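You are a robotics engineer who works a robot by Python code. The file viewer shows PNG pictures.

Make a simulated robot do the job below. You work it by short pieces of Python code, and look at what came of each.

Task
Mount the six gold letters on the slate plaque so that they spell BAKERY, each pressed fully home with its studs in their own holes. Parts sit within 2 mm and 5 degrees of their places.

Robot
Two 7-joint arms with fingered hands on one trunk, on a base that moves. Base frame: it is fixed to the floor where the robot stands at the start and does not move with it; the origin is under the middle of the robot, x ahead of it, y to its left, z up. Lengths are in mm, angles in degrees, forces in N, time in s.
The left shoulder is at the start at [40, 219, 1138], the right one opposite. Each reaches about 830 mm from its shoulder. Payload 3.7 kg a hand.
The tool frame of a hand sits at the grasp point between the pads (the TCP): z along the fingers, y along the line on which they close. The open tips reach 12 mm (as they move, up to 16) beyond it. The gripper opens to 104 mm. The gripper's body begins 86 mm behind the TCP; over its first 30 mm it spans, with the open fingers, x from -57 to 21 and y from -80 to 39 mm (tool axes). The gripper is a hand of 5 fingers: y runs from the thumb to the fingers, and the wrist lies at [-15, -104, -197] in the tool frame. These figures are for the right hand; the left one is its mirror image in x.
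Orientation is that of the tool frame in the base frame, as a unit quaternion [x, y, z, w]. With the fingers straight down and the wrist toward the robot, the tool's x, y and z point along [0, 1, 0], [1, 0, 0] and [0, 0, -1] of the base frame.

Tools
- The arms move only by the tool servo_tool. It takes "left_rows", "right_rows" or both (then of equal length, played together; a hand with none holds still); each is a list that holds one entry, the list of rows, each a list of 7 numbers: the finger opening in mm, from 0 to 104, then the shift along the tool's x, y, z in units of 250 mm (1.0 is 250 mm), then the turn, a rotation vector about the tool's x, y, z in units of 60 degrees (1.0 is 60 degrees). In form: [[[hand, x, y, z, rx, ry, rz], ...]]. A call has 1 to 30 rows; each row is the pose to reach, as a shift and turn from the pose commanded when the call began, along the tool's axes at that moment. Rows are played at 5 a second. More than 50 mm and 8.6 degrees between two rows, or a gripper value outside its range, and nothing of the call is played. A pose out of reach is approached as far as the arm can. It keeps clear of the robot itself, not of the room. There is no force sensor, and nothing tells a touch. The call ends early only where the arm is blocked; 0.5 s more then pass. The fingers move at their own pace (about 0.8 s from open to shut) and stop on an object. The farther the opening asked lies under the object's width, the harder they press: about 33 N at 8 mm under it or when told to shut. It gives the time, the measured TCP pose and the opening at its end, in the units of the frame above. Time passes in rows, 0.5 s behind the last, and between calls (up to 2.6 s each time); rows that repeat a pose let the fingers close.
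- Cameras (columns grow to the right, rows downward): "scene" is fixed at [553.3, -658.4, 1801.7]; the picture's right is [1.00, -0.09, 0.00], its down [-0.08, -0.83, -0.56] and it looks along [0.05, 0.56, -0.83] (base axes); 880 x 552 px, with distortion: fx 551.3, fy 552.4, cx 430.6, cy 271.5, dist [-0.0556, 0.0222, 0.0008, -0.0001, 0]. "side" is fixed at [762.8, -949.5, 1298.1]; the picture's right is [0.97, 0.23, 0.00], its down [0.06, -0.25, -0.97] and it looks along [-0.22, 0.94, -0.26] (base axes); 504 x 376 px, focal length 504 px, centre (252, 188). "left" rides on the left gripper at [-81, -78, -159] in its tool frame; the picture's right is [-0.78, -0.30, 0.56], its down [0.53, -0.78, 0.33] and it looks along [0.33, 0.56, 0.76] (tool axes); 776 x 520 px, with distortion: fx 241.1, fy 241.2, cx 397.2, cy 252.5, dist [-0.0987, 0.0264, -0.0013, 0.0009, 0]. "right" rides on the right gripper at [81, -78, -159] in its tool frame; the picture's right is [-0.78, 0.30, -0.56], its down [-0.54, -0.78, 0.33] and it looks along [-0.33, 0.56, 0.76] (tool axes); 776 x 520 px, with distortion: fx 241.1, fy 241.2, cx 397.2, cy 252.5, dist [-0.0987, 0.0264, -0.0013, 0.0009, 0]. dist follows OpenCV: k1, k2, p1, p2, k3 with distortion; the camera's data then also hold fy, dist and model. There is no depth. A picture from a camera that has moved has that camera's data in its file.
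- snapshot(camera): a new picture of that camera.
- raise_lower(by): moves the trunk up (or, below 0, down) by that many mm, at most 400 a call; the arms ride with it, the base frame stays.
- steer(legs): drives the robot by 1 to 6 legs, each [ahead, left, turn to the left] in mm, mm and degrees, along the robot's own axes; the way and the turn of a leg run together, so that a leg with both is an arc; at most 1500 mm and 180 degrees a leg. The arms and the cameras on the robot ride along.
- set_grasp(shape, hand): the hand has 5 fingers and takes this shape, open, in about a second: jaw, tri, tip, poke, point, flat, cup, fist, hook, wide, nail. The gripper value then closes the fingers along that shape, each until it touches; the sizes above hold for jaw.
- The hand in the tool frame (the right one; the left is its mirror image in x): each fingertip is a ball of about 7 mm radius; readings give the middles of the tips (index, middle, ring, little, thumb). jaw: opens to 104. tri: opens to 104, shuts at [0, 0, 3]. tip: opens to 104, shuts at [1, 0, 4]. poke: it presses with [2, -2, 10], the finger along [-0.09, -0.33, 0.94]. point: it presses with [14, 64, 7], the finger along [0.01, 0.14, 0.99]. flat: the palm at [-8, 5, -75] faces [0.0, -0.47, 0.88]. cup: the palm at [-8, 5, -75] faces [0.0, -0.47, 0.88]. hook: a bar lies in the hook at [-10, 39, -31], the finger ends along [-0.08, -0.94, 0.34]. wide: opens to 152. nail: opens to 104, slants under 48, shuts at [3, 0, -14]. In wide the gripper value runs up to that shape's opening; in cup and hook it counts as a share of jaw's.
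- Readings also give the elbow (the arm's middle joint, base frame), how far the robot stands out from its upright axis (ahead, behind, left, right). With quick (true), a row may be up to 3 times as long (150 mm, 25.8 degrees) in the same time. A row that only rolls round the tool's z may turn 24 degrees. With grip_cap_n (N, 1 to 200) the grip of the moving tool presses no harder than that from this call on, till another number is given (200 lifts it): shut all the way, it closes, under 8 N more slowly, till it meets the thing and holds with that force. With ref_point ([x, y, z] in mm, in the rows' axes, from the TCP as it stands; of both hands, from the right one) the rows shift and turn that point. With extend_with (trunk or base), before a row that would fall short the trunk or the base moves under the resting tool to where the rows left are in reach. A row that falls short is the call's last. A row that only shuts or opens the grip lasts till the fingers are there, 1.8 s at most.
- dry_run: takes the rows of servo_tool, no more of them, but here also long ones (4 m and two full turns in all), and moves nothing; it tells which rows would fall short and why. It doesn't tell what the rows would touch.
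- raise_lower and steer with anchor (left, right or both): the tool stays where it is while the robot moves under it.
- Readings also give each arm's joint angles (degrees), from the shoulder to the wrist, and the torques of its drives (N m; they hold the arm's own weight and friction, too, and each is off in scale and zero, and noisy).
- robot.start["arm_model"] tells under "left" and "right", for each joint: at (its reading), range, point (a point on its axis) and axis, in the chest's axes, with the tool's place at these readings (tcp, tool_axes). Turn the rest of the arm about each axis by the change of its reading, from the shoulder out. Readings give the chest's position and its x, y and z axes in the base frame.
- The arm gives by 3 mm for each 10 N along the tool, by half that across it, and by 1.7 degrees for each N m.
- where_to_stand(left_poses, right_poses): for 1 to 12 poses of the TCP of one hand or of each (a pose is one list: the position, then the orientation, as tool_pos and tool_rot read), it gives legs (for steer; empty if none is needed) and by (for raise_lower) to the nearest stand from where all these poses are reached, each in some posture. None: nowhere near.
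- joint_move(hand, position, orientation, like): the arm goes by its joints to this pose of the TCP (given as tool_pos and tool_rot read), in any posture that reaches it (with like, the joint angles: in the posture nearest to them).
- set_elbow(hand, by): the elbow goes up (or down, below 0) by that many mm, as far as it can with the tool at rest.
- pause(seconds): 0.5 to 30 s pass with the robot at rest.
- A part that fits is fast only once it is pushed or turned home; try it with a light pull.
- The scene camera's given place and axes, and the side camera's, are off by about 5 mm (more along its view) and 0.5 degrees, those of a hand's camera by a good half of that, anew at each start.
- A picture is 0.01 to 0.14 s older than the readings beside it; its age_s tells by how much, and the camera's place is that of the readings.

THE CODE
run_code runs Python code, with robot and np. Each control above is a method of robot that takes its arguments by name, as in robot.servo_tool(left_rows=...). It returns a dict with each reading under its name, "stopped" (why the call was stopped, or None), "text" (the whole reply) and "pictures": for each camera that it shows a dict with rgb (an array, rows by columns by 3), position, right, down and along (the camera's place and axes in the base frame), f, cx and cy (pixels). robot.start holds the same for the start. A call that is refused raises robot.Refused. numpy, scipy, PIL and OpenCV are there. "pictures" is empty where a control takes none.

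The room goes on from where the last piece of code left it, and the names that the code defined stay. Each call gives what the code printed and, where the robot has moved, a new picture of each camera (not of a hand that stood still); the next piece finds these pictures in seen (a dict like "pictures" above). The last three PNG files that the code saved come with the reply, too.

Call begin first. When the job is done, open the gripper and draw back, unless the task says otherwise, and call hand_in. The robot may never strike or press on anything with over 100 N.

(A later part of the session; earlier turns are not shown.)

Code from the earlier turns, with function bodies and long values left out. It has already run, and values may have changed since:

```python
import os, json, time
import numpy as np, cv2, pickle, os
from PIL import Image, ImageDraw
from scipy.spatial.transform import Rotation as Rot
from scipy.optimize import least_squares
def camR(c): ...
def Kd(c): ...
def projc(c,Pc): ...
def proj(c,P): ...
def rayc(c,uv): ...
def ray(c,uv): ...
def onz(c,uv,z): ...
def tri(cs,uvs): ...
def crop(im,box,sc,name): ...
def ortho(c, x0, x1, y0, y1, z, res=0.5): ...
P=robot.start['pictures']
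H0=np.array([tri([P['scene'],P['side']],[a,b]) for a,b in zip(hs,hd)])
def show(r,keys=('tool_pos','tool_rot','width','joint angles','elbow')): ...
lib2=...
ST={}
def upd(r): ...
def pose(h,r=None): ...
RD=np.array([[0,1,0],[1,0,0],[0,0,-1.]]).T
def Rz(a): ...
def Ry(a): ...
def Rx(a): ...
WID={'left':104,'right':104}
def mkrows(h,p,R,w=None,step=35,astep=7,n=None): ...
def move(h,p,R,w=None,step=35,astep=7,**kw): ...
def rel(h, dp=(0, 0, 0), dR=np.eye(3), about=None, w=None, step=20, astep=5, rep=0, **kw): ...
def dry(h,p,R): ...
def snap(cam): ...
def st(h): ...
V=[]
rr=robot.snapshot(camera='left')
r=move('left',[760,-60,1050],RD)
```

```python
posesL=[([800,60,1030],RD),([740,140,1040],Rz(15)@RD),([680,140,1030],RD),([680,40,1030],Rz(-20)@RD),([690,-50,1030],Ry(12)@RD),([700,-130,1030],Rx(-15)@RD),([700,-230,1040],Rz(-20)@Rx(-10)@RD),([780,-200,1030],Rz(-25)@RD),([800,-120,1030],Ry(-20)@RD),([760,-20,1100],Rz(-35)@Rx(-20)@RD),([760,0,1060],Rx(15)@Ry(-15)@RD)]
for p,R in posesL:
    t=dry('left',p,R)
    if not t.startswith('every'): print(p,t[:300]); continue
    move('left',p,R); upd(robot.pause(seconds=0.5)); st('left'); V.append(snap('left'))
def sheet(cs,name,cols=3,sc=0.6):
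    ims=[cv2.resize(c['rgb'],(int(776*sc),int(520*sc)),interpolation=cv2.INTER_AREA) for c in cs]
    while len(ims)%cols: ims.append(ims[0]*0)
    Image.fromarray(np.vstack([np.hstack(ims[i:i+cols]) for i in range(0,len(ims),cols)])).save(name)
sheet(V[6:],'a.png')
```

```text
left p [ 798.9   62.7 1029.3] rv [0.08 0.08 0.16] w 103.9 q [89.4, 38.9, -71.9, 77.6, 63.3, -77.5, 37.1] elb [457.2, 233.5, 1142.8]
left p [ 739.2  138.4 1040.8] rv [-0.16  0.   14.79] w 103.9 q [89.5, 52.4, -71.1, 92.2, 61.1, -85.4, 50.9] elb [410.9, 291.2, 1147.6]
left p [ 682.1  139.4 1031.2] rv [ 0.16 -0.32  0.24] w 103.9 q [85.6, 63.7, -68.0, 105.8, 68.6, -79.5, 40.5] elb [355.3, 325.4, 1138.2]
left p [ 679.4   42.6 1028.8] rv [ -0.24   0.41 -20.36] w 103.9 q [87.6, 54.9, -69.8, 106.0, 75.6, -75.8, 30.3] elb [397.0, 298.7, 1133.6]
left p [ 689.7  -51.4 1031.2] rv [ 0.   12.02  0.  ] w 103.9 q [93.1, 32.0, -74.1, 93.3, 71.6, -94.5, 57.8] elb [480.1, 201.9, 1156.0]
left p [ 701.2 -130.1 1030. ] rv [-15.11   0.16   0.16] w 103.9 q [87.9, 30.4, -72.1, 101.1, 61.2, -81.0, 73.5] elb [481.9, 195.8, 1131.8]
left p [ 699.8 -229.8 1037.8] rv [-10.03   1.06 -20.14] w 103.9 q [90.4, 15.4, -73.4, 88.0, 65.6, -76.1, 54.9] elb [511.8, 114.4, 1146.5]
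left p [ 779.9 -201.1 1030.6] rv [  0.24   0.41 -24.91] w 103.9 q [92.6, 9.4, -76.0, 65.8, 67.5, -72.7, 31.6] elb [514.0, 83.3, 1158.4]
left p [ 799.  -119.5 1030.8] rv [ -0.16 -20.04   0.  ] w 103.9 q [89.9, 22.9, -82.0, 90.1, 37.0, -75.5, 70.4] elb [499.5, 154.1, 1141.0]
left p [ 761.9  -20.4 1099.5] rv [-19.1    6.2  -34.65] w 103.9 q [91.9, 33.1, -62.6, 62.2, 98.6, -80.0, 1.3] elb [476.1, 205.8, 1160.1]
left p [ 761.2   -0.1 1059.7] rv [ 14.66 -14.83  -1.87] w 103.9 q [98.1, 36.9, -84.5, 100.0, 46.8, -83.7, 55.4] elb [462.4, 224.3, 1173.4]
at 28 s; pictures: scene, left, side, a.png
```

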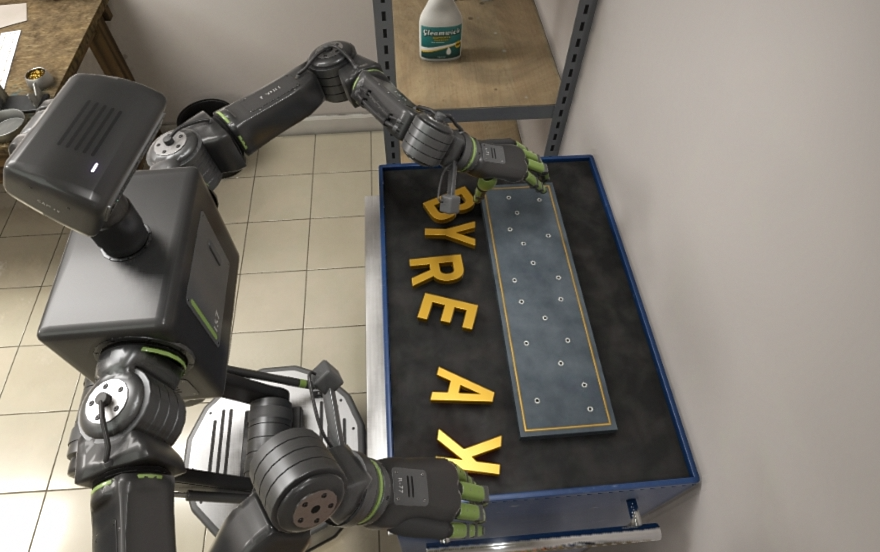

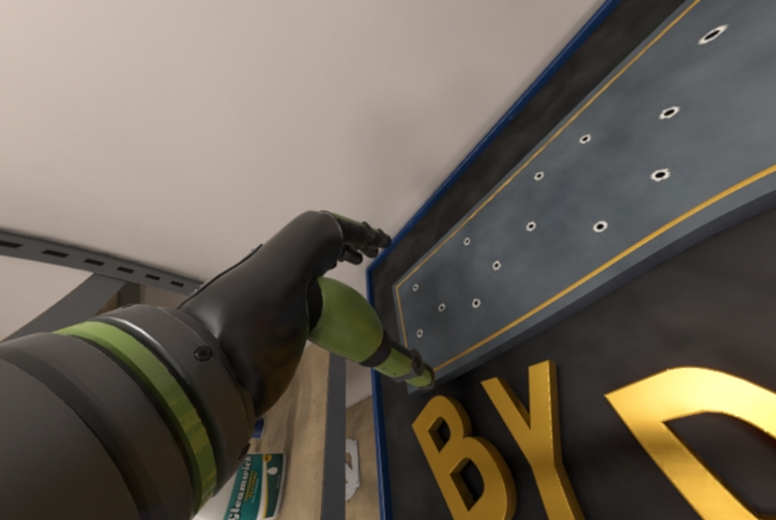

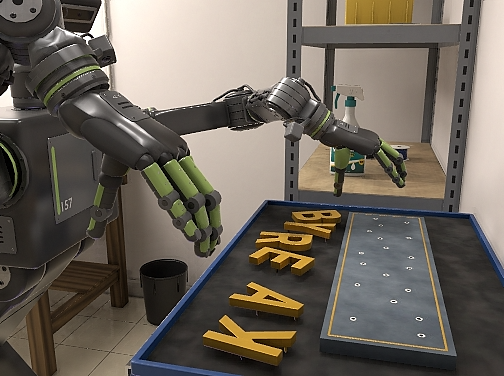

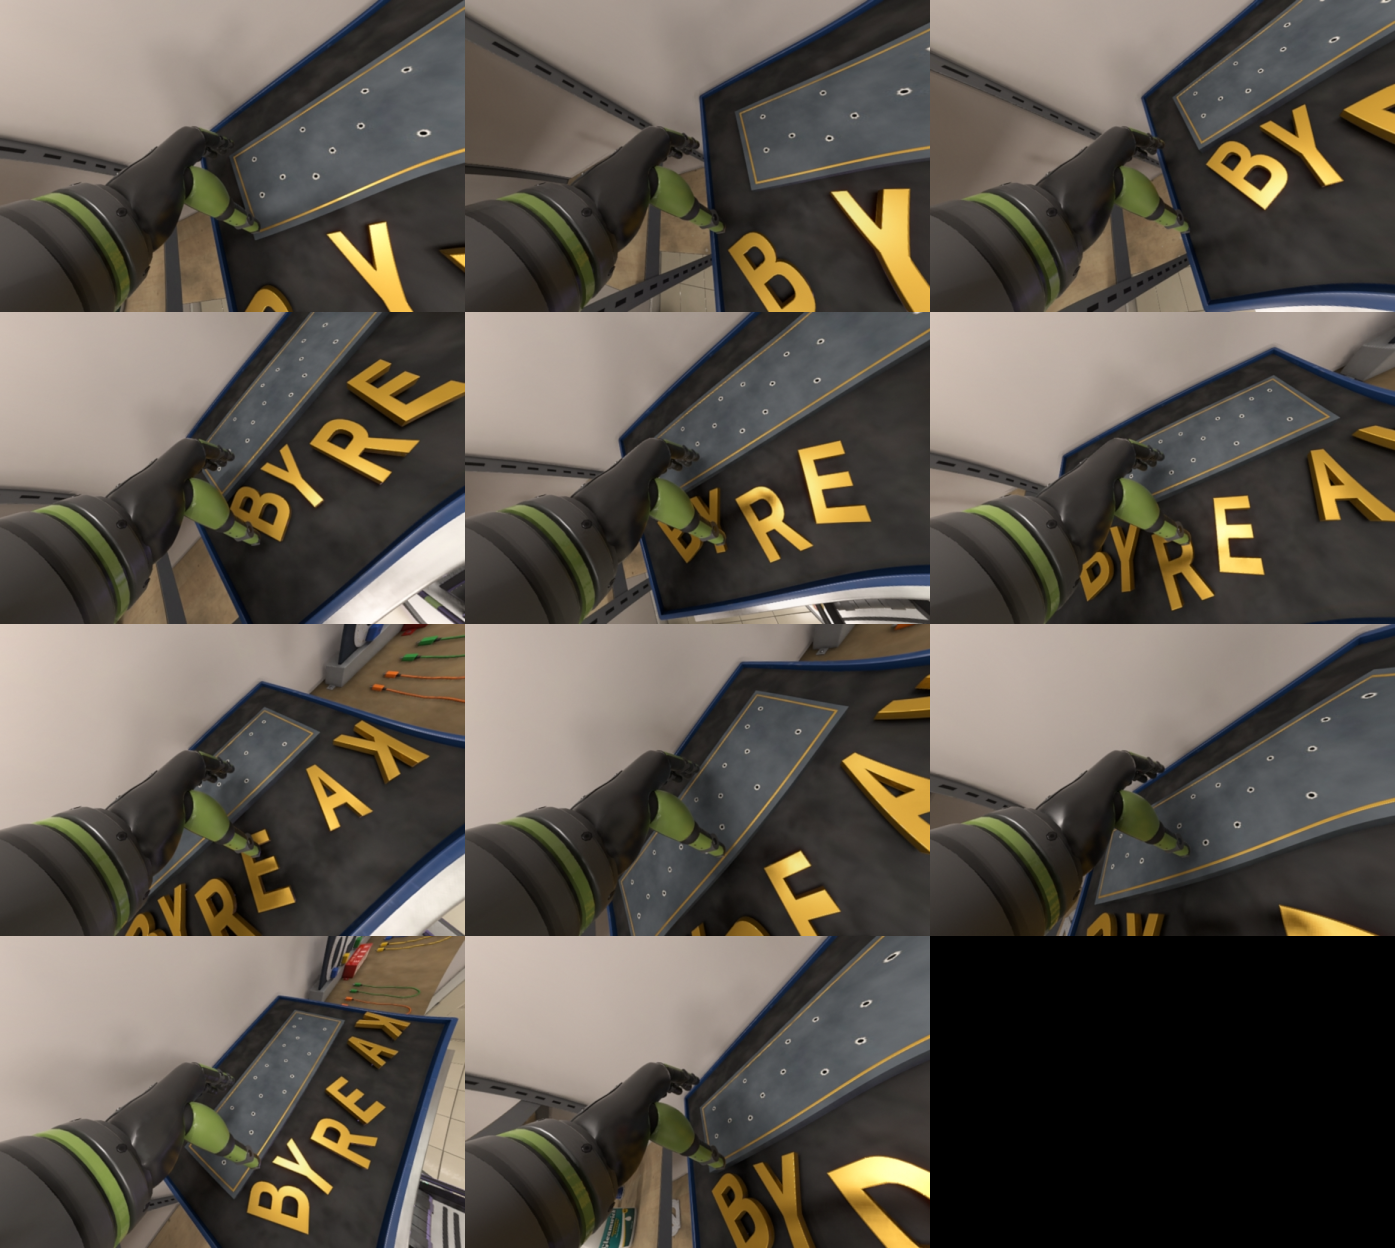

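```python
move('left',[600,150,1130],RD); st('left')
posesR=[([680,-470,1035],RD),([740,-450,1040],Rz(-15)@RD),([800,-390,1030],RD),([680,-380,1030],Rz(20)@RD),([690,-290,1030],Ry(12)@RD),([700,-210,1030],Rx(15)@RD),([700,-120,1040],Rz(20)@Rx(10)@RD),([780,-150,1030],Rz(25)@RD),([800,-230,1030],Ry(-20)@RD),([760,-320,1100],Rz(35)@Rx(20)@RD),([760,-340,1060],Rx(-15)@Ry(-15)@RD)]
n0=len(V)
for p,R in posesR:
    t=dry('right',p,R)
    if not t.startswith('every'): print(p,t[:300]); continue
    move('right',p,R); upd(robot.pause(seconds=0.5)); st('right'); V.append(snap('right'))
sheet(V[n0:],'a.png')
pickle.dump(V,open('V.pkl','wb'))
```

```text
left p [ 597.8  151.  1130.2] rv [ 0.32 -0.16 -0.16] w 103.9 q [105.6, 70.9, -68.9, 113.4, 83.9, -93.2, 40.6] elb [314.6, 343.2, 1175.5]
right p [ 681.7 -468.7 1035.2] rv [ 0.   -0.16 -0.32] w 103.8 q [89.3, 63.2, -70.9, 106.8, -110.4, 80.5, -137.1] elb [360.6, -664.4, 1143.4]
right p [ 740.1 -448.8 1040. ] rv [ -0.32   0.16 -14.86] w 103.8 q [91.6, 49.7, -73.5, 93.7, -119.2, 87.4, -124.7] elb [423.4, -620.2, 1148.3]
right p [ 800.6 -393.6 1029.8] rv [-0.16 -0.32  0.  ] w 103.8 q [90.7, 38.5, -73.7, 78.1, -116.4, 77.0, -141.4] elb [459.4, -570.9, 1148.7]
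right p [ 679.5 -379.1 1030.6] rv [-0.08 -0.08 20.04] w 103.8 q [87.4, 55.1, -69.3, 107.0, -105.5, 76.3, -148.4] elb [399.5, -639.5, 1134.1]
right p [ 691.3 -290.7 1028.9] rv [ 0.16 12.18 -0.16] w 103.8 q [93.1, 32.8, -74.4, 93.6, -108.0, 94.2, -121.9] elb [482.2, -546.7, 1159.6]
right p [ 699.4 -209.8 1030.6] rv [15.27  0.    0.16] w 103.8 q [87.9, 31.2, -72.1, 102.1, -118.8, 81.0, -106.0] elb [485.2, -536.9, 1132.5]
right p [ 700.2 -121.  1039.5] rv [ 9.7   1.88 19.89] w 103.8 q [91.0, 17.3, -73.7, 88.8, -113.0, 76.6, -125.5] elb [508.9, -466.9, 1150.6]
right p [ 777.7 -150.4 1029.9] rv [ 0.08 -0.25 25.  ] w 103.8 q [92.9, 12.4, -76.6, 69.2, -111.9, 72.2, -147.3] elb [514.9, -439.8, 1157.0]
right p [ 800.6 -229.4 1033.2] rv [  0.08 -19.95   0.08] w 103.8 q [90.6, 24.7, -82.5, 90.7, -142.1, 74.9, -109.9] elb [498.4, -503.4, 1147.5]
[760, -320, 1100] right hand would fall short: row 4 (row 4: joint 7 at its end (1 is at the shoulder); short by 10.0 mm and 4.0 degrees; another posture of the arm reaches the last pose; with extend_with the robot looks for a place from which the rows are in reach)
right fingertips at the last pose, as now bent (bas
right p [ 760.6 -337.6 1058.9] rv [-15.16 -14.83   1.96] w 103.8 q [97.7, 36.9, -84.8, 100.5, -133.8, 84.1, -124.0] elb [464.0, -563.4, 1174.3]
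at 48 s; pictures: scene, right, left, side, a.png
```

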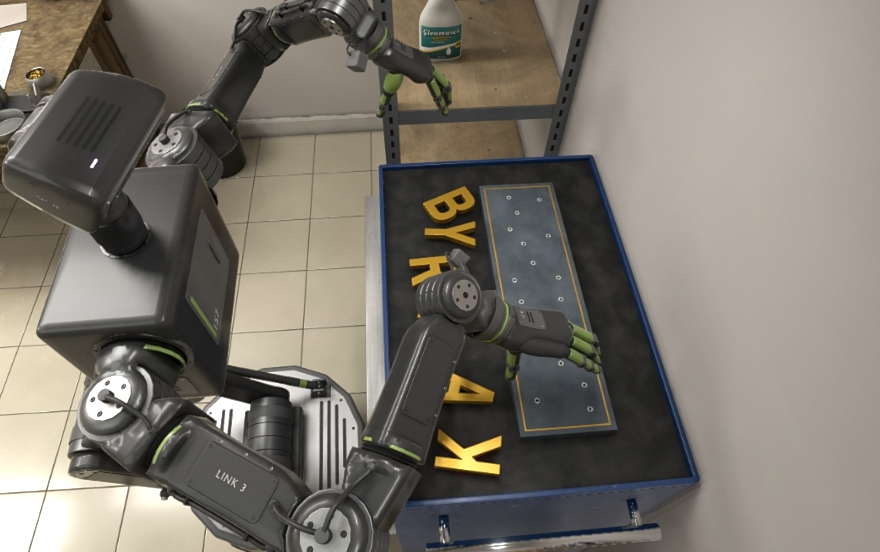

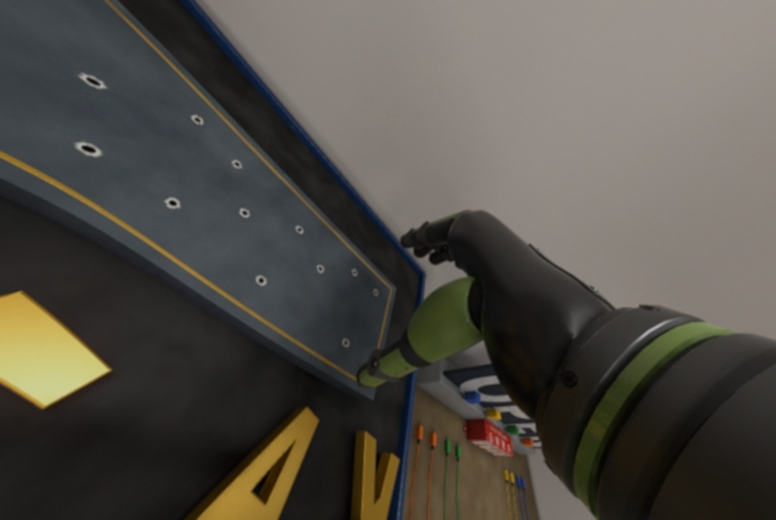

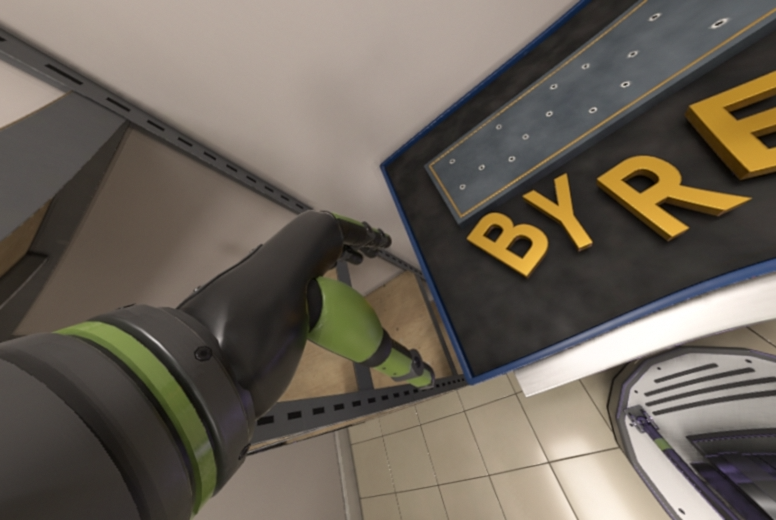

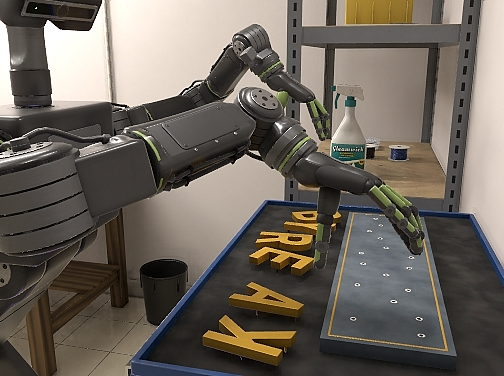

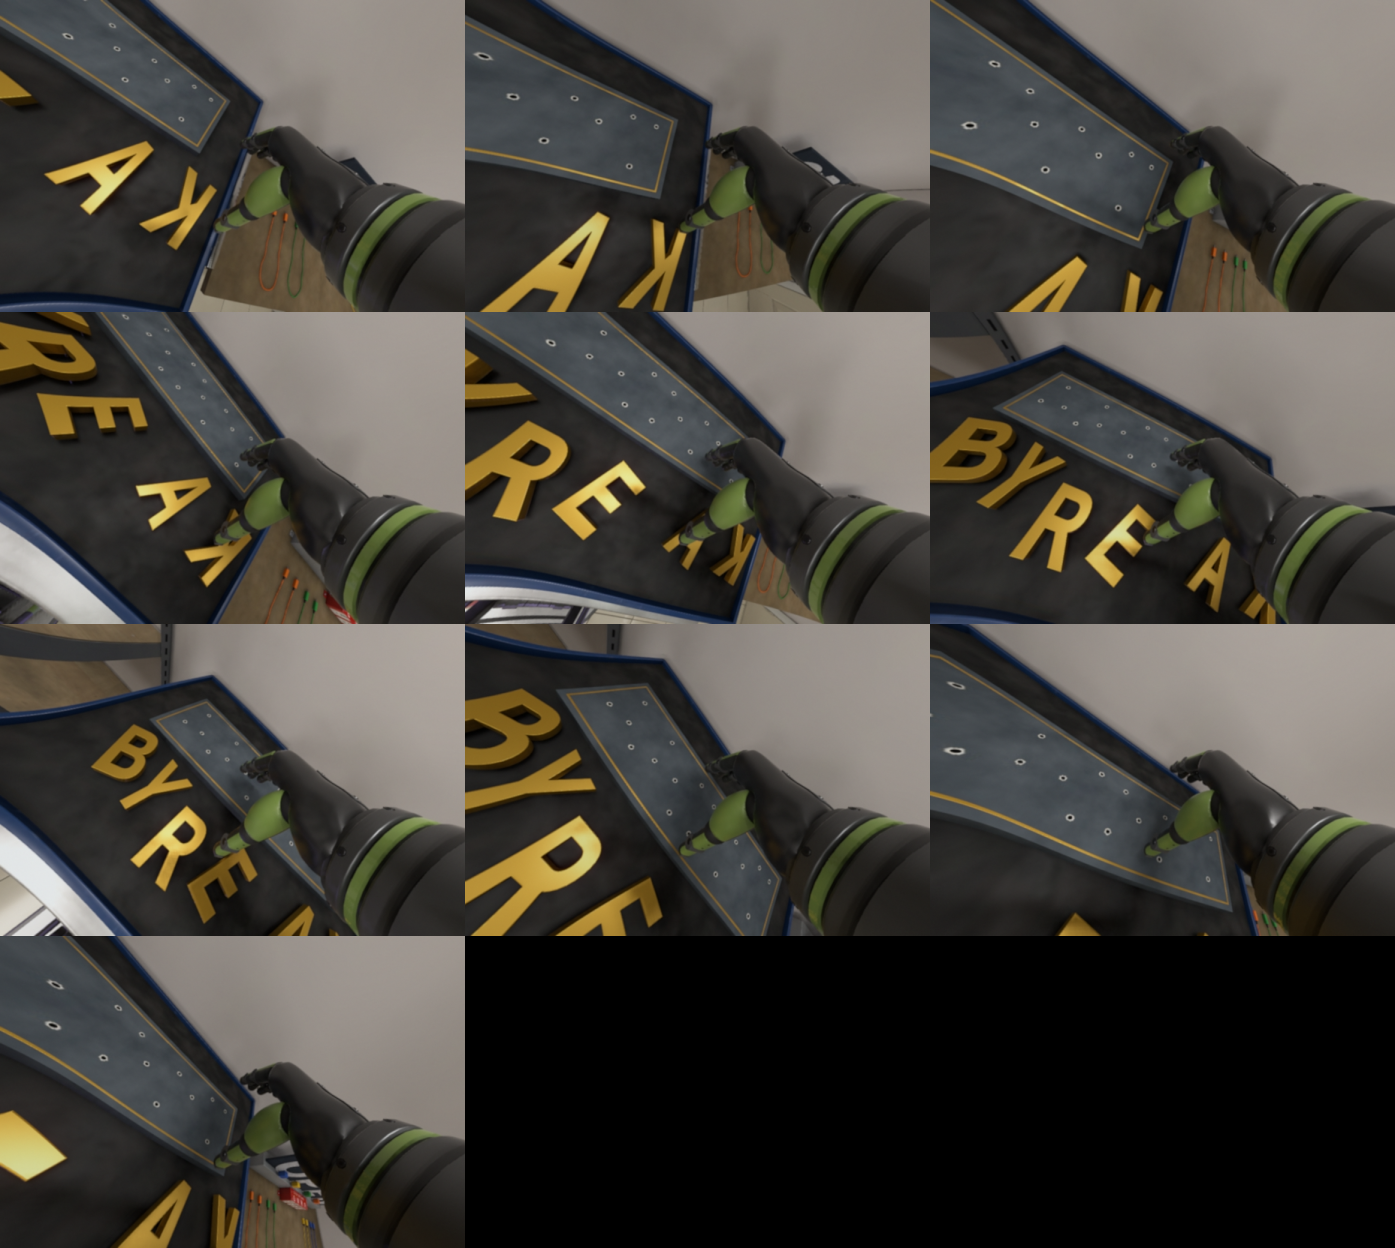

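```python
move('right',[560,-540,1130],RD); st('right')
c=snap('scene'); c2=snap('side')
o0=ortho(P['scene'],500,900,-500,200,973,0.7); o1=ortho(c,500,900,-500,200,973,0.7)
Image.fromarray(np.vstack([o0,o1])).save('a.png')
Image.fromarray(np.hstack([ortho(V[i],520,800,-100,200,973,0.6) for i in (6,7,8)])).save('b.png')
crop(c2['rgb'],(170,180,500,376),4,'c.png')
```

```text
right p [ 557.9 -542.6 1129. ] rv [ 0.16  0.16 -0.08] w 103.8 q [105.8, 82.2, -67.1, 116.0, -91.7, 93.0, -146.7] elb [258.3, -697.2, 1159.9]
at 51 s; pictures: scene, right, side, a.png, b.png, c.png
```

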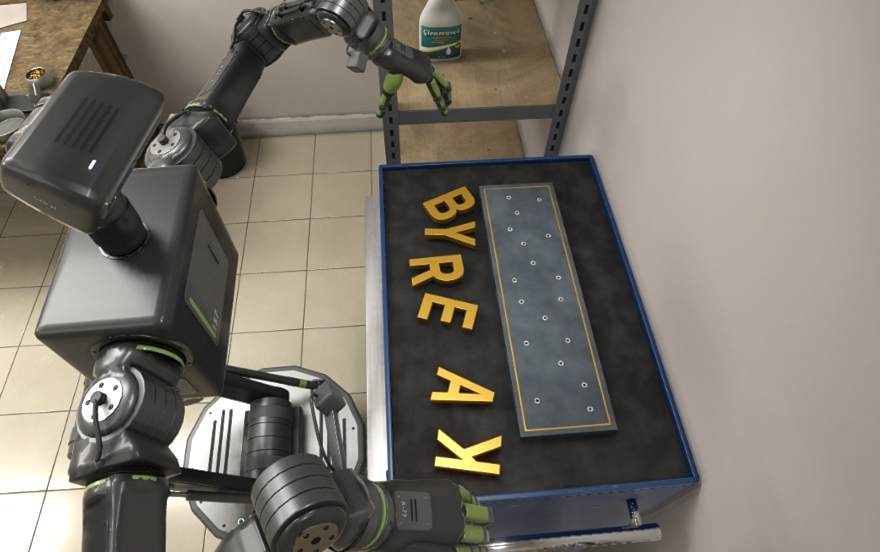

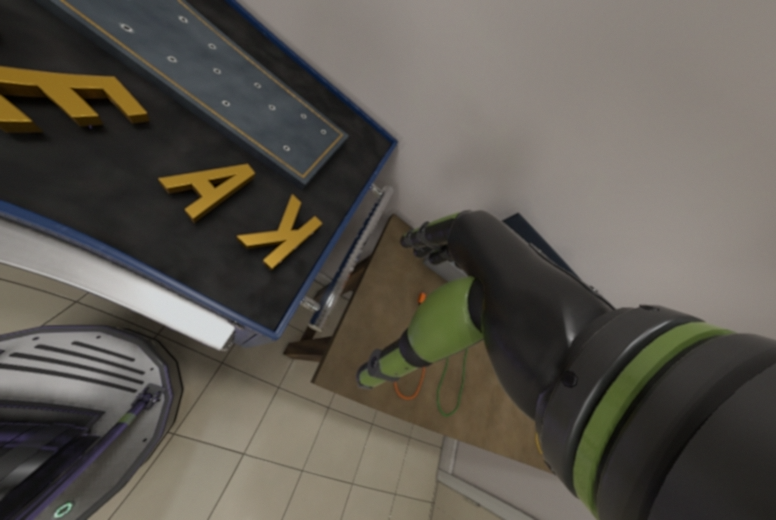

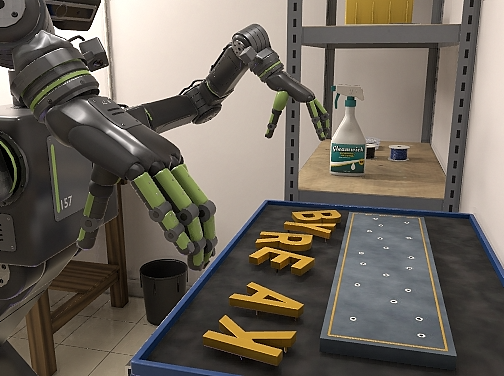

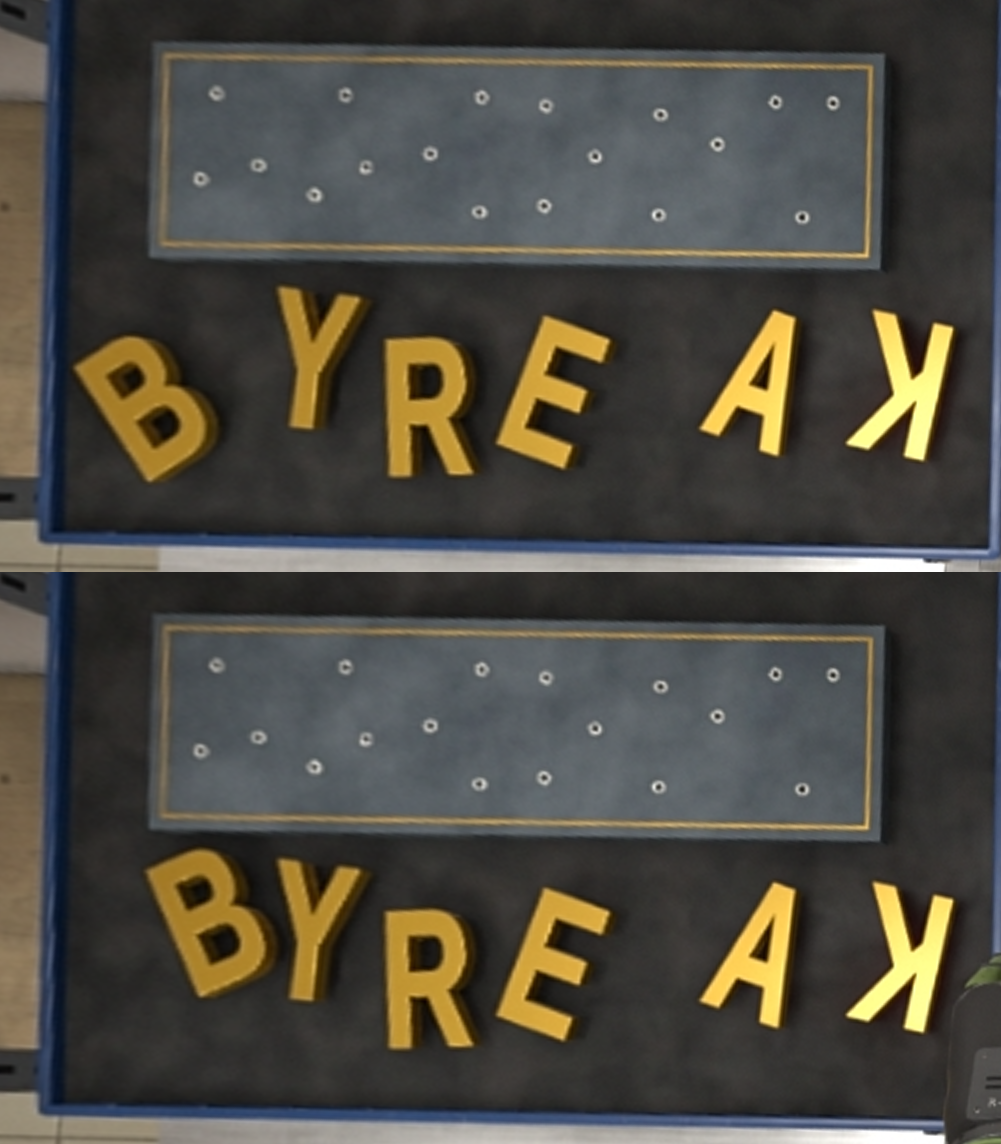

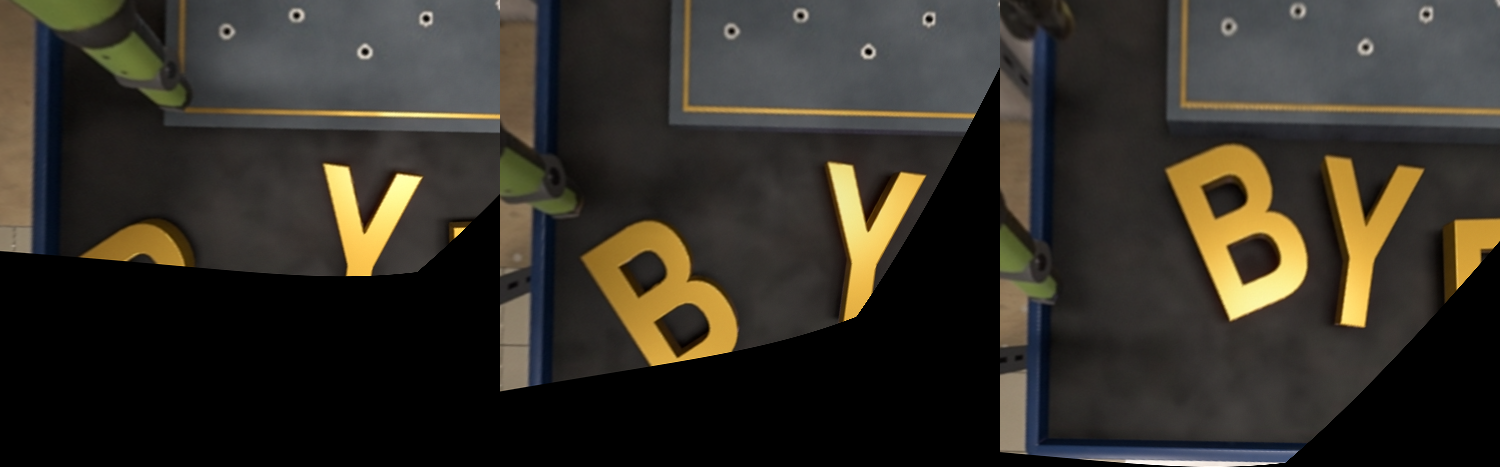

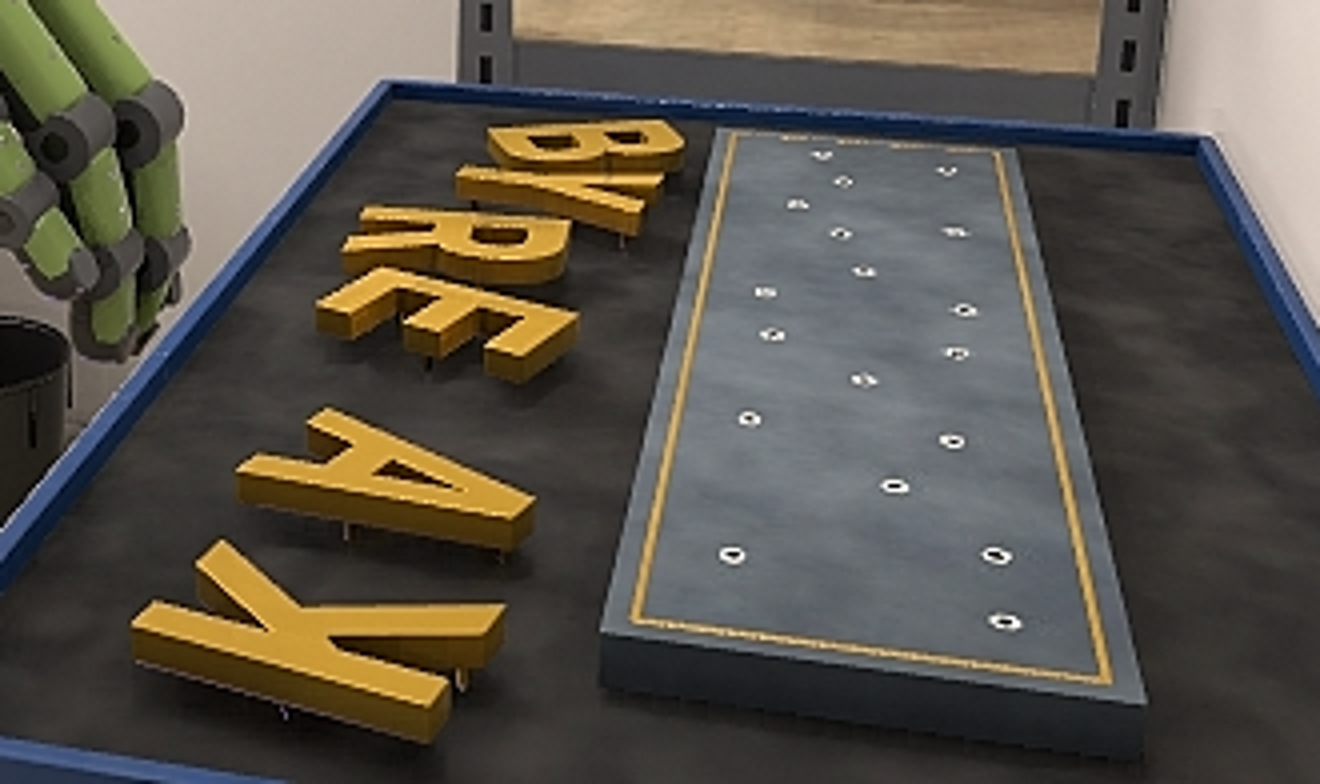

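```python
V.append(c); V.append(c2)
lib3=r'''
from scipy.ndimage import gaussian_filter, map_coordinates
def setpose(c,R,p):
    c=dict(c); c['right'],c['down'],c['along']=R[:,0],R[:,1],R[:,2]; c['position']=np.array(p,float); return c
def lin(a): return (a.astype(np.float32)/255.)**2.2
def holefit(c,Hp,search=6.,ro=4.6,ri=2.2):
    # returns pixel of the hole centre and a score
    Pc=(Hp-c['position'])@camR(c)
    if Pc[2]<20 or np.hypot(Pc[0],Pc[1])/Pc[2]>2.0: return None
    uv0=proj(c,Hp); h,w=c['rgb'].shape[:2]
    if not(8<uv0[0]<w-8 and 8<uv0[1]<h-8): return None
    J=np.array([proj(c,Hp+[1,0,0])-uv0,proj(c,Hp+[0,1,0])-uv0]).T
    Ji=np.linalg.inv(J)
    g=c['rgb'][...,2].astype(np.float32)
    ex=np.linalg.norm(J,axis=1); hw=np.ceil(ex*(ro+1.5)+1.5).astype(int); sw=np.ceil(ex*search+1).astype(int)
    def model(du,dv,U,Vv,sg,ro=ro,ri=ri):
        S=4; o=(np.arange(S)+.5)/S-.5
        uu=(U[:,None]+o).ravel()-du; vv=(Vv[:,None]+o).ravel()-dv
        X=Ji[0,0]*uu[None]+Ji[0,1]*vv[:,None]; Y=Ji[1,0]*uu[None]+Ji[1,1]*vv[:,None]
        r=np.hypot(X,Y); e=0.3/ex.min()
        a=np.clip((ro-r)/e+.5,0,1); b=np.clip((ri-r)/e+.5,0,1)
        f=lambda m: gaussian_filter(m,sg*S,mode='constant').reshape(len(Vv),S,len(U),S).mean((1,3))
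        return f(a),f(b)
    U=np.arange(-hw[0],hw[0]+1.); Vv=np.arange(-hw[1],hw[1]+1.)
    a,b=model(0,0,U,Vv,0.5); T=(a-1.6*b).astype(np.float32)
    gp=cv2.copyMakeBorder(g,100,100,100,100,cv2.BORDER_REPLICATE); u0,v0=np.round(uv0).astype(int)+100
    if (hw+sw).max()>95: return None
    win=gp[v0-hw[1]-sw[1]:v0+hw[1]+sw[1]+1,u0-hw[0]-sw[0]:u0+hw[0]+sw[0]+1]
    m=cv2.matchTemplate(win,T,cv2.TM_CCOEFF_NORMED); j,i=np.unravel_index(m.argmax(),m.shape)
    if m.max()<0.55: return None
    u1=u0-sw[0]+i; v1=v0-sw[1]+j
    pat=gp[v1-hw[1]:v1+hw[1]+1,u1-hw[0]:u1+hw[0]+1].ravel().astype(float)
    UU,VV=np.meshgrid(U,Vv); msk=(np.hypot(Ji[0,0]*UU+Ji[0,1]*VV,Ji[1,0]*UU+Ji[1,1]*VV)<ro+1.5+1.5/ex.min()).ravel()
    out={}
    def res(x):
        a,b=model(x[0],x[1],U,Vv,abs(x[2])+.05); A=np.c_[a.ravel(),b.ravel(),np.ones(a.size)][msk]
        k=np.linalg.lstsq(A,pat[msk],rcond=None)[0]; out['k']=k; return A@k-pat[msk]
    s=least_squares(res,[0.01,0.01,0.5],diff_step=None,x_scale=1,max_nfev=20)
    sc=1-np.var(s.fun)/np.var(pat[msk])
    uv=np.array([u1-100+s.x[0],v1-100+s.x[1]])
    if sc<0.75 or out['k'][0]<25 or not(hw[0]-2<uv[0]<w-hw[0]+2 and hw[1]-2<uv[1]<h-hw[1]+2): return None
    return uv,sc
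def holes(c,H,search=6.):
    o={}
    for i,Hp in enumerate(H):
        f=holefit(c,Hp,search)
        if f is not None: o[i]=f[0]
    return o
'''
open('lib3.py','w').write(lib3); exec(lib3)
t=time.time()
H=H0.copy(); H[:,2]=970
OB=[]
for i,c in enumerate(V):
    o=holes(c,H,12); OB.append(o)
    if o:
        d=np.array([onz(c,o[k],970)[0]-H[k] for k in o]); print(i,c['name'],len(o),np.median(d,0)[:2],np.abs(d-np.median(d,0)).max())
print(time.time()-t)
```

```text
0 scene 18 [-5.09 -1.  ] 2.3163190490158385
1 side 18 [4.97 4.87] 2.046713952755759
2 left 18 [ 1.95 -0.04] 3.995199354019789
3 right 18 [ 4.51 -0.92] 3.7562925847336857
4 right 12 [5.85 0.79] 3.619673715345499
5 left 14 [ 1.23 -2.66] 6.932215735897529
6 left 10 [ 0.77 -3.33] 5.757906639371832
7 left 7 [ 0.83 -5.72] 2.6409740359259875
8 left 9 [ 4.94 -4.35] 3.5546799608369284
9 left 13 [10.33 -8.06] 8.375464620792073
10 left 11 [ 3.43 -1.21] 5.118501789095177
11 left 12 [ 5.47 -2.43] 7.408330436761247
12 left 6 [ 8.62 -2.27] 3.1534690388797344
13 left 16 [5.8  1.51] 11.181794230949095
14 left 15 [4.32 1.05] 13.702390824994708
15 left 16 [ 2.39 -6.13] 4.054931441869066
16 left 13 [ 5.54 -0.71] 7.671054300788455
17 right 9 [5.67 0.14] 4.873059809688641
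18 right 8 [ 2.83 -0.92] 4.278856817673642
19 right 10 [ 0.49 -4.35] 5.550585078811707
20 right 14 [6.07 0.96] 7.390239340750725
21 right 12 [ 3.08 -5.13] 4.380214445494579
22 right 11 [ 5.4  -1.83] 5.351054853690471
23 right 8 [ 4.28 -5.81] 7.520924032064065
24 right 16 [ 2.51 -8.42] 9.102252561369596
25 right 13 [ 3.22 -6.28] 10.701715266149478
26 right 12 [ 5.57 -8.26] 7.041388863070182
27 scene 18 [-5.09 -1.  ] 2.306872093270691
28 side 18 [4.99 4.86] 2.032810952965484
20.074422359466553
at 51 s; pictures: none, as the robot has not moved
```

```python
def corr(c,x):
    R=camR(c); return setpose(c,R@Rot.from_rotvec(x[3:6],degrees=True).as_matrix(),c['position']+R@x[:3])
def BA(V,OB,H,tilt=False):
    hv=[i for i,c in enumerate(V) if c['name'] in('left','right')]
    names=['left','right','scene','side']
    def unpack(x):
        Hh=np.c_[x[:36].reshape(18,2),np.zeros(18)]
        Hh[:,2]=x[36]+((Hh[:,0]-800)*x[37]+(Hh[:,1]+160)*x[38])*np.pi/180
        E={n:x[39+6*k:45+6*k] for k,n in enumerate(names)}
        D={i:x[63+6*k:69+6*k] for k,i in enumerate(hv)}
        cs=[]
        for i,c in enumerate(V):
            cc=c
            if i in D:
                # reading noise: about the TCP
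                tp=np.array(c['st'][c['name']+'_tool_pos']); dR=Rot.from_rotvec(D[i][3:],degrees=True).as_matrix()
                cc=setpose(c,dR@camR(c),tp+D[i][:3]+dR@(c['position']-tp))
            cs.append(corr(cc,E[c['name']]))
        return Hh,E,D,cs
    def res(x):
        Hh,E,D,cs=unpack(x); r=[]
        for c,o in zip(cs,OB):
            if o: k=list(o); r.append(((proj(c,Hh[k])-np.array([o[j] for j in k]))/0.12).ravel())
        for i in D: r.append(D[i]/np.array([1,1,1,.2,.2,.2]))
        for n in names: r.append(E[n]/(np.array([3,3,4,.35,.35,.35])*(1 if n in('left','right') else 2)))
        r.append(x[37:39]/(1 if tilt else 0.001))
        return np.concatenate(r)
    x0=np.r_[H[:,:2].ravel(),H[:,2].mean(),0,0,np.zeros(24+6*len(hv))]
    s=least_squares(res,x0,loss='soft_l1',f_scale=2,max_nfev=25)
    return unpack(s.x),s
t=time.time()
(H,E,D,CS),s=BA(V,OB,H,True); print(time.time()-t)
print(H); print(s.x[36:39]); print(E)
for i,(c,o) in enumerate(zip(CS,OB)):
    k=list(o); e=proj(c,H[k])-np.array([o[j] for j in k]); print(i,c['name'],len(k),'rms %.2f max %.2f'%(e.std(),np.abs(e).max()),D.get(i))
```

```text
27.015938758850098
[[ 781.64   64.76  970.8 ]
 [ 842.57   54.49  970.9 ]
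 [ 791.38   24.33  970.9 ]
 [ 770.08  -15.85  970.96]
 [ 840.8   -37.72  971.1 ]
 [ 789.53  -52.73  971.07]
 [ 798.6   -98.37  971.18]
 [ 838.47 -133.56  971.31]
 [ 757.59 -132.48  971.2 ]
 [ 832.7  -178.76  971.4 ]
 [ 761.55 -178.03  971.31]
 [ 796.69 -213.39  971.43]
 [ 825.79 -260.3   971.57]
 [ 755.03 -258.63  971.48]
 [ 804.68 -300.58  971.63]
 [ 834.56 -341.01  971.76]
 [ 753.02 -359.25  971.69]
 [ 833.79 -381.17  971.84]]
[971.32   0.07  -0.13]
{'left': array([ 0.27,  0.12,  0.73, -0.57, -0.03,  0.07]), 'right': array([-0.57, -0.31,  0.41,  0.09, -0.63, -0.08]), 'scene': array([ 0.02, -0.  , -0.01,  0.12,  0.33, -0.02]), 'side': array([-0.05,  0.02,  0.  ,  0.01, -0.3 ,  0.18])}
0 scene 18 rms 0.29 max 0.68 None
1 side 18 rms 0.23 max 0.49 None
2 left 18 rms 0.63 max 1.54 [ 0.07 -0.07  0.01 -0.41 -0.36 -0.02]
3 right 18 rms 0.38 max 0.79 [ 0.03 -0.04 -0.04 -0.48  0.01 -0.3 ]
4 right 12 rms 0.50 max 1.42 [ 0.02 -0.06 -0.04 -0.46  0.11 -0.34]
5 left 14 rms 1.52 max 3.44 [ 0.15  0.05 -0.04  0.3  -0.15  0.48]
6 left 10 rms 2.71 max 9.25 [ 0.09  0.12 -0.05  0.3  -0.08  0.17]
7 left 7 rms 2.68 max 8.15 [ 0.06  0.13 -0.02  0.26 -0.03  0.28]
8 left 9 rms 0.48 max 1.26 [-0.01  0.06 -0.05  0.22  0.11  0.12]
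9 left 13 rms 0.94 max 3.00 [-0.11  0.02 -0.12  0.35  0.34 -0.24]
10 left 11 rms 1.43 max 2.99 [ 0.05 -0.07  0.01 -0.11 -0.07  0.03]
11 left 12 rms 0.92 max 3.34 [-0.01 -0.02 -0.04  0.02  0.08 -0.01]
12 left 6 rms 0.94 max 2.84 [-0.06 -0.   -0.05  0.06  0.16 -0.09]
13 left 16 rms 2.60 max 6.46 [-0.06 -0.08 -0.15 -0.25  0.12 -0.29]
14 left 15 rms 2.89 max 7.14 [ 0.07 -0.   -0.12  0.19 -0.04  0.  ]
15 left 16 rms 0.39 max 0.88 [ 0.    0.03 -0.01  0.02 -0.01  0.11]
16 left 13 rms 1.79 max 4.52 [ 0.01  0.05 -0.11  0.3   0.07  0.08]
17 right 9 rms 1.61 max 4.59 [ 0.   -0.06 -0.08 -0.4   0.15 -0.15]
18 right 8 rms 1.83 max 4.64 [ 0.02 -0.11 -0.09 -0.48  0.09 -0.23]
19 right 10 rms 3.05 max 7.09 [ 0.1   0.06 -0.01  0.01 -0.09 -0.31]
20 right 14 rms 1.47 max 3.76 [ 0.03 -0.01 -0.07 -0.35  0.11 -0.24]
21 right 12 rms 1.64 max 3.37 [ 0.01  0.08 -0.03 -0.09  0.05  0.17]
22 right 11 rms 1.44 max 3.09 [-0.09  0.   -0.09 -0.24  0.25  0.18]
23 right 8 rms 1.10 max 3.90 [-0.01  0.11  0.01  0.19 -0.01  0.22]
24 right 16 rms 2.05 max 6.36 [ 0.02  0.2  -0.06  0.42  0.01  0.19]
25 right 13 rms 2.71 max 7.14 [ 0.07  0.1  -0.06 -0.09 -0.06 -0.1 ]
26 right 12 rms 2.09 max 5.82 [-0.03  0.25 -0.01  0.39  0.07  0.33]
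27 scene 18 rms 0.29 max 0.68 None
28 side 18 rms 0.22 max 0.49 None
at 51 s; pictures: none, as the robot has not moved
```

```python
lib4=r'''
def gn(res,x0,it=8,eps=1e-3,hub=2.5,tol=2e-3):
    x=np.array(x0,float)
    for k in range(it):
        r=res(x); J=np.empty((len(r),len(x)))
        for j in range(len(x)):
            y=x.copy(); y[j]+=eps; J[:,j]=(res(y)-r)/eps
        dx=np.zeros(len(x))
        for m in range(6):
            rr=r+J@dx; w=np.ones(len(r)) if (m==0 or hub is None) else 1/np.maximum(1,np.abs(rr)/hub)
            A=J.T@(J*w[:,None]); dx=-np.linalg.solve(A+1e-9*np.eye(len(x)),J.T@(w*r))
        x+=dx
        if np.abs(dx).max()<tol: break
    return x,np.linalg.inv(A+1e-9*np.eye(len(x))),res(x)
def corr(c,x):
    R=camR(c); return setpose(c,R@Rot.from_rotvec(x[3:6],degrees=True).as_matrix(),c['position']+R@x[:3])
'''
open('lib4.py','w').write(lib4); exec(lib4)
def BA(V,OB,H,tilt=False):
    hv=[i for i,c in enumerate(V) if c['name'] in('left','right')]
    names=['left','right','scene','side']
    def unpack(x):
        Hh=np.c_[x[:36].reshape(18,2),np.zeros(18)]
        Hh[:,2]=x[36]+((Hh[:,0]-800)*x[37]+(Hh[:,1]+160)*x[38])*np.pi/180
        E={n:x[39+6*k:45+6*k] for k,n in enumerate(names)}
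        D={i:x[63+6*k:69+6*k] for k,i in enumerate(hv)}
        cs=[]
        for i,c in enumerate(V):
            cc=c
            if i in D:
                tp=np.array(c['st'][c['name']+'_tool_pos']); dR=Rot.from_rotvec(D[i][3:],degrees=True).as_matrix()
                cc=setpose(c,dR@camR(c),tp+D[i][:3]+dR@(c['position']-tp))
            cs.append(corr(cc,E[c['name']]))
        return Hh,E,D,cs
    def res(x):
        Hh,E,D,cs=unpack(x); r=[]
        for c,o in zip(cs,OB):
            if o: k=list(o); r.append(((proj(c,Hh[k])-np.array([o[j] for j in k]))/0.12).ravel())
        for i in D: r.append(D[i]/np.array([1,1,1,.2,.2,.2]))
        for n in names: r.append(E[n]/(np.array([3,3,4,.35,.35,.35])*(1 if n in('left','right') else 2)))
        r.append(x[37:39]/(1 if tilt else 0.001))
        return np.concatenate(r)
    x0=np.r_[H[:,:2].ravel(),H[:,2].mean(),0,0,np.zeros(24+6*len(hv))]
    x,C,r=gn(res,x0)
    return unpack(x),x,C
t=time.time()
(H,E,D,CS),x,C=BA(V,OB,H,True); print(time.time()-t)
print(H); print(x[36:39],np.sqrt(np.diag(C))[36:39]); print(E)
for i,(c,o) in enumerate(zip(CS,OB)):
    k=list(o); e=proj(c,H[k])-np.array([o[j] for j in k]); print(i,c['name'],len(k),'rms %.2f max %.2f'%(e.std(),np.abs(e).max()),D.get(i))
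```

```text
5.149937391281128
[[ 779.5    55.98  979.6 ]
 [ 839.46   44.84  979.6 ]
 [ 788.9    15.64  979.65]
 [ 767.81  -23.82  979.7 ]
 [ 837.72  -45.26  979.71]
 [ 787.1   -59.29  979.74]
 [ 796.26 -104.47  979.79]
 [ 835.53 -140.35  979.82]
 [ 755.39 -138.76  979.85]
 [ 829.51 -185.25  979.88]
 [ 759.39 -183.82  979.9 ]
 [ 793.73 -219.51  979.93]
 [ 822.78 -265.2   979.98]
 [ 752.65 -263.77  980.  ]
 [ 801.88 -304.86  980.03]
 [ 831.08 -345.43  980.07]
 [ 750.49 -363.83  980.12]
 [ 830.35 -385.53  980.12]]
[979.86  -0.02  -0.07] [1.09 0.1  0.08]
{'left': array([ 3.53, -2.52, -0.73,  0.07,  0.24, -0.16]), 'right': array([-1.01, -0.39, -0.08,  0.04,  0.22,  0.02]), 'scene': array([-5.04, -0.47, -2.07,  0.04,  0.55, -0.03]), 'side': array([-5.78, -2.43,  2.43,  0.18, -0.04, -0.04])}
0 scene 18 rms 0.04 max 0.08 None
1 side 18 rms 0.06 max 0.16 None
2 left 18 rms 0.06 max 0.15 [ 0.56  0.16 -0.73  0.05  0.01  0.01]
3 right 18 rms 0.07 max 0.17 [-0.07 -1.07  0.07  0.01  0.14 -0.01]
4 right 12 rms 0.07 max 0.15 [-0.3  -0.63  0.83  0.03  0.01  0.05]
5 left 14 rms 0.04 max 0.07 [ 0.86  0.18 -0.05  0.07 -0.05  0.03]
6 left 10 rms 0.03 max 0.08 [-0.04  0.3  -0.35 -0.   -0.08 -0.03]
7 left 7 rms 0.05 max 0.10 [-1.16  0.34  0.28 -0.03 -0.05  0.15]
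8 left 9 rms 0.03 max 0.06 [ 0.42 -1.46  0.96  0.02  0.01 -0.05]
9 left 13 rms 0.04 max 0.12 [-0.46 -0.1  -0.3  -0.03  0.   -0.02]
10 left 11 rms 0.03 max 0.06 [ 0.62 -1.31  0.3   0.03 -0.02 -0.03]
11 left 12 rms 0.04 max 0.07 [-1.04 -0.52 -0.63 -0.02  0.02 -0.03]
12 left 6 rms 0.04 max 0.07 [-0.68  0.07 -0.22 -0.03  0.14  0.01]
13 left 16 rms 0.04 max 0.09 [-0.27  0.65  0.31 -0.02 -0.06 -0.02]
14 left 15 rms 0.04 max 0.09 [ 0.31 -0.02 -0.51 -0.01  0.05  0.02]
15 left 16 rms 0.05 max 0.13 [ 1.19  0.09  0.48 -0.02 -0.05 -0.08]
16 left 13 rms 0.04 max 0.12 [ 0.25  0.63  0.49 -0.09  0.07  0.04]
17 right 9 rms 0.03 max 0.05 [ 0.02  0.48  0.11 -0.07  0.02 -0.11]
18 right 8 rms 0.04 max 0.10 [-0.69 -1.02 -0.01  0.03 -0.    0.01]
19 right 10 rms 0.02 max 0.04 [ 0.65  1.32 -0.63 -0.03 -0.02 -0.02]
20 right 14 rms 0.05 max 0.12 [ 0.76 -0.    0.02 -0.15 -0.04 -0.1 ]
21 right 12 rms 0.04 max 0.15 [-0.4   0.48  0.45  0.03 -0.13 -0.04]
22 right 11 rms 0.03 max 0.06 [-1.03  0.02 -0.49  0.09  0.1  -0.01]
23 right 8 rms 0.05 max 0.09 [ 0.02  0.52 -0.13  0.08  0.02  0.03]
24 right 16 rms 0.05 max 0.13 [ 0.54 -0.13 -0.32 -0.05 -0.06  0.12]
25 right 13 rms 0.04 max 0.08 [ 0.66 -0.39  0.06 -0.05 -0.14  0.03]
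26 right 12 rms 0.05 max 0.11 [-0.43  1.37 -0.08  0.01 -0.02  0.02]
27 scene 18 rms 0.04 max 0.08 None
28 side 18 rms 0.06 max 0.16 None
at 51 s; pictures: none, as the robot has not moved
```

```python
import inspect
def BA(V,OB,H,tilt=False):
    hv=[i for i,c in enumerate(V) if c['name'] in('left','right')]
    names=['left','right','scene','side']
    def unpack(x):
        Hh=np.c_[x[:36].reshape(18,2),np.zeros(18)]
        Hh[:,2]=x[36]+((Hh[:,0]-800)*x[37]+(Hh[:,1]+160)*x[38])*np.pi/180
        E={n:x[39+6*k:45+6*k] for k,n in enumerate(names)}
        D={i:x[63+6*k:69+6*k] for k,i in enumerate(hv)}
        cs=[]
        for i,c in enumerate(V):
            cc=c
            if i in D:
                tp=np.array(c['st'][c['name']+'_tool_pos']); dR=Rot.from_rotvec(D[i][3:],degrees=True).as_matrix()
                cc=setpose(c,dR@camR(c),tp+D[i][:3]+dR@(c['position']-tp))
            cs.append(corr(cc,E[c['name']]))
        return Hh,E,D,cs
    def res(x):
        Hh,E,D,cs=unpack(x); r=[]
        for c,o in zip(cs,OB):
            if o: k=list(o); r.append(((proj(c,Hh[k])-np.array([o[j] for j in k]))/0.05).ravel())
        for i in D: r.append(D[i]/np.array([.75,.75,.75,.1,.1,.1]))
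        for n in names: r.append(E[n]/(np.array([2,2,3,.25,.25,.25])*(1 if n in('left','right') else 2)))
        r.append(x[37:39]/(1 if tilt else 0.001))
        return np.concatenate(r)
    x0=np.r_[H[:,:2].ravel(),H[:,2].mean(),0,0,np.zeros(24+6*len(hv))]
    x,C,r=gn(res,x0)
    return unpack(x),x,C
OB=[holes(c,H,2) for c in CS]
(H,E,D,CS),x,C=BA(V,OB,H,False)
print(H); print(x[36:39],np.sqrt(np.diag(C))[[0,1,36]]); print(E); print(np.sqrt(np.diag(C))[39:51]); print(np.array(list(D.values())).std(0))
ZP=H[0,2]
pickle.dump((V,OB,H,E,CS),open('cal.pkl','wb'))
ims=[ortho(CS[i],560,730,-500,130,ZP+3,0.45) for i in (27,2,15)]
Image.fromarray(np.vstack(ims)).save('a.png')
```

```text
[[ 779.57   56.25  979.91]
 [ 839.54   45.12  979.91]
 [ 788.96   15.92  979.91]
 [ 767.9   -23.55  979.91]
 [ 837.82  -44.97  979.91]
 [ 787.2   -59.01  979.91]
 [ 796.38 -104.18  979.91]
 [ 835.66 -140.06  979.91]
 [ 755.52 -138.48  979.91]
 [ 829.66 -184.95  979.91]
 [ 759.52 -183.55  979.91]
 [ 793.88 -219.22  979.91]
 [ 822.94 -264.91  979.91]
 [ 752.81 -263.5   979.91]
 [ 802.05 -304.58  979.91]
 [ 831.28 -345.15  979.91]
 [ 750.68 -363.57  979.91]
 [ 830.55 -385.27  979.91]]
[979.91  -0.    -0.  ] [0.63 0.65 0.79]
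{'left': array([ 3.47, -2.57, -0.76,  0.05,  0.19, -0.14]), 'right': array([-1.06, -0.39,  0.02,  0.08,  0.2 ,  0.06]), 'scene': array([-5.28,  0.16, -2.14,  0.09,  0.57, -0.05]), 'side': array([-5.62, -1.78,  2.1 ,  0.23, -0.05, -0.05])}
[0.63 0.65 0.65 0.04 0.04 0.05 0.67 0.63 0.65 0.04 0.04 0.05]
[0.64 0.74 0.48 0.05 0.07 0.06]
at 51 s; pictures: a.png
```

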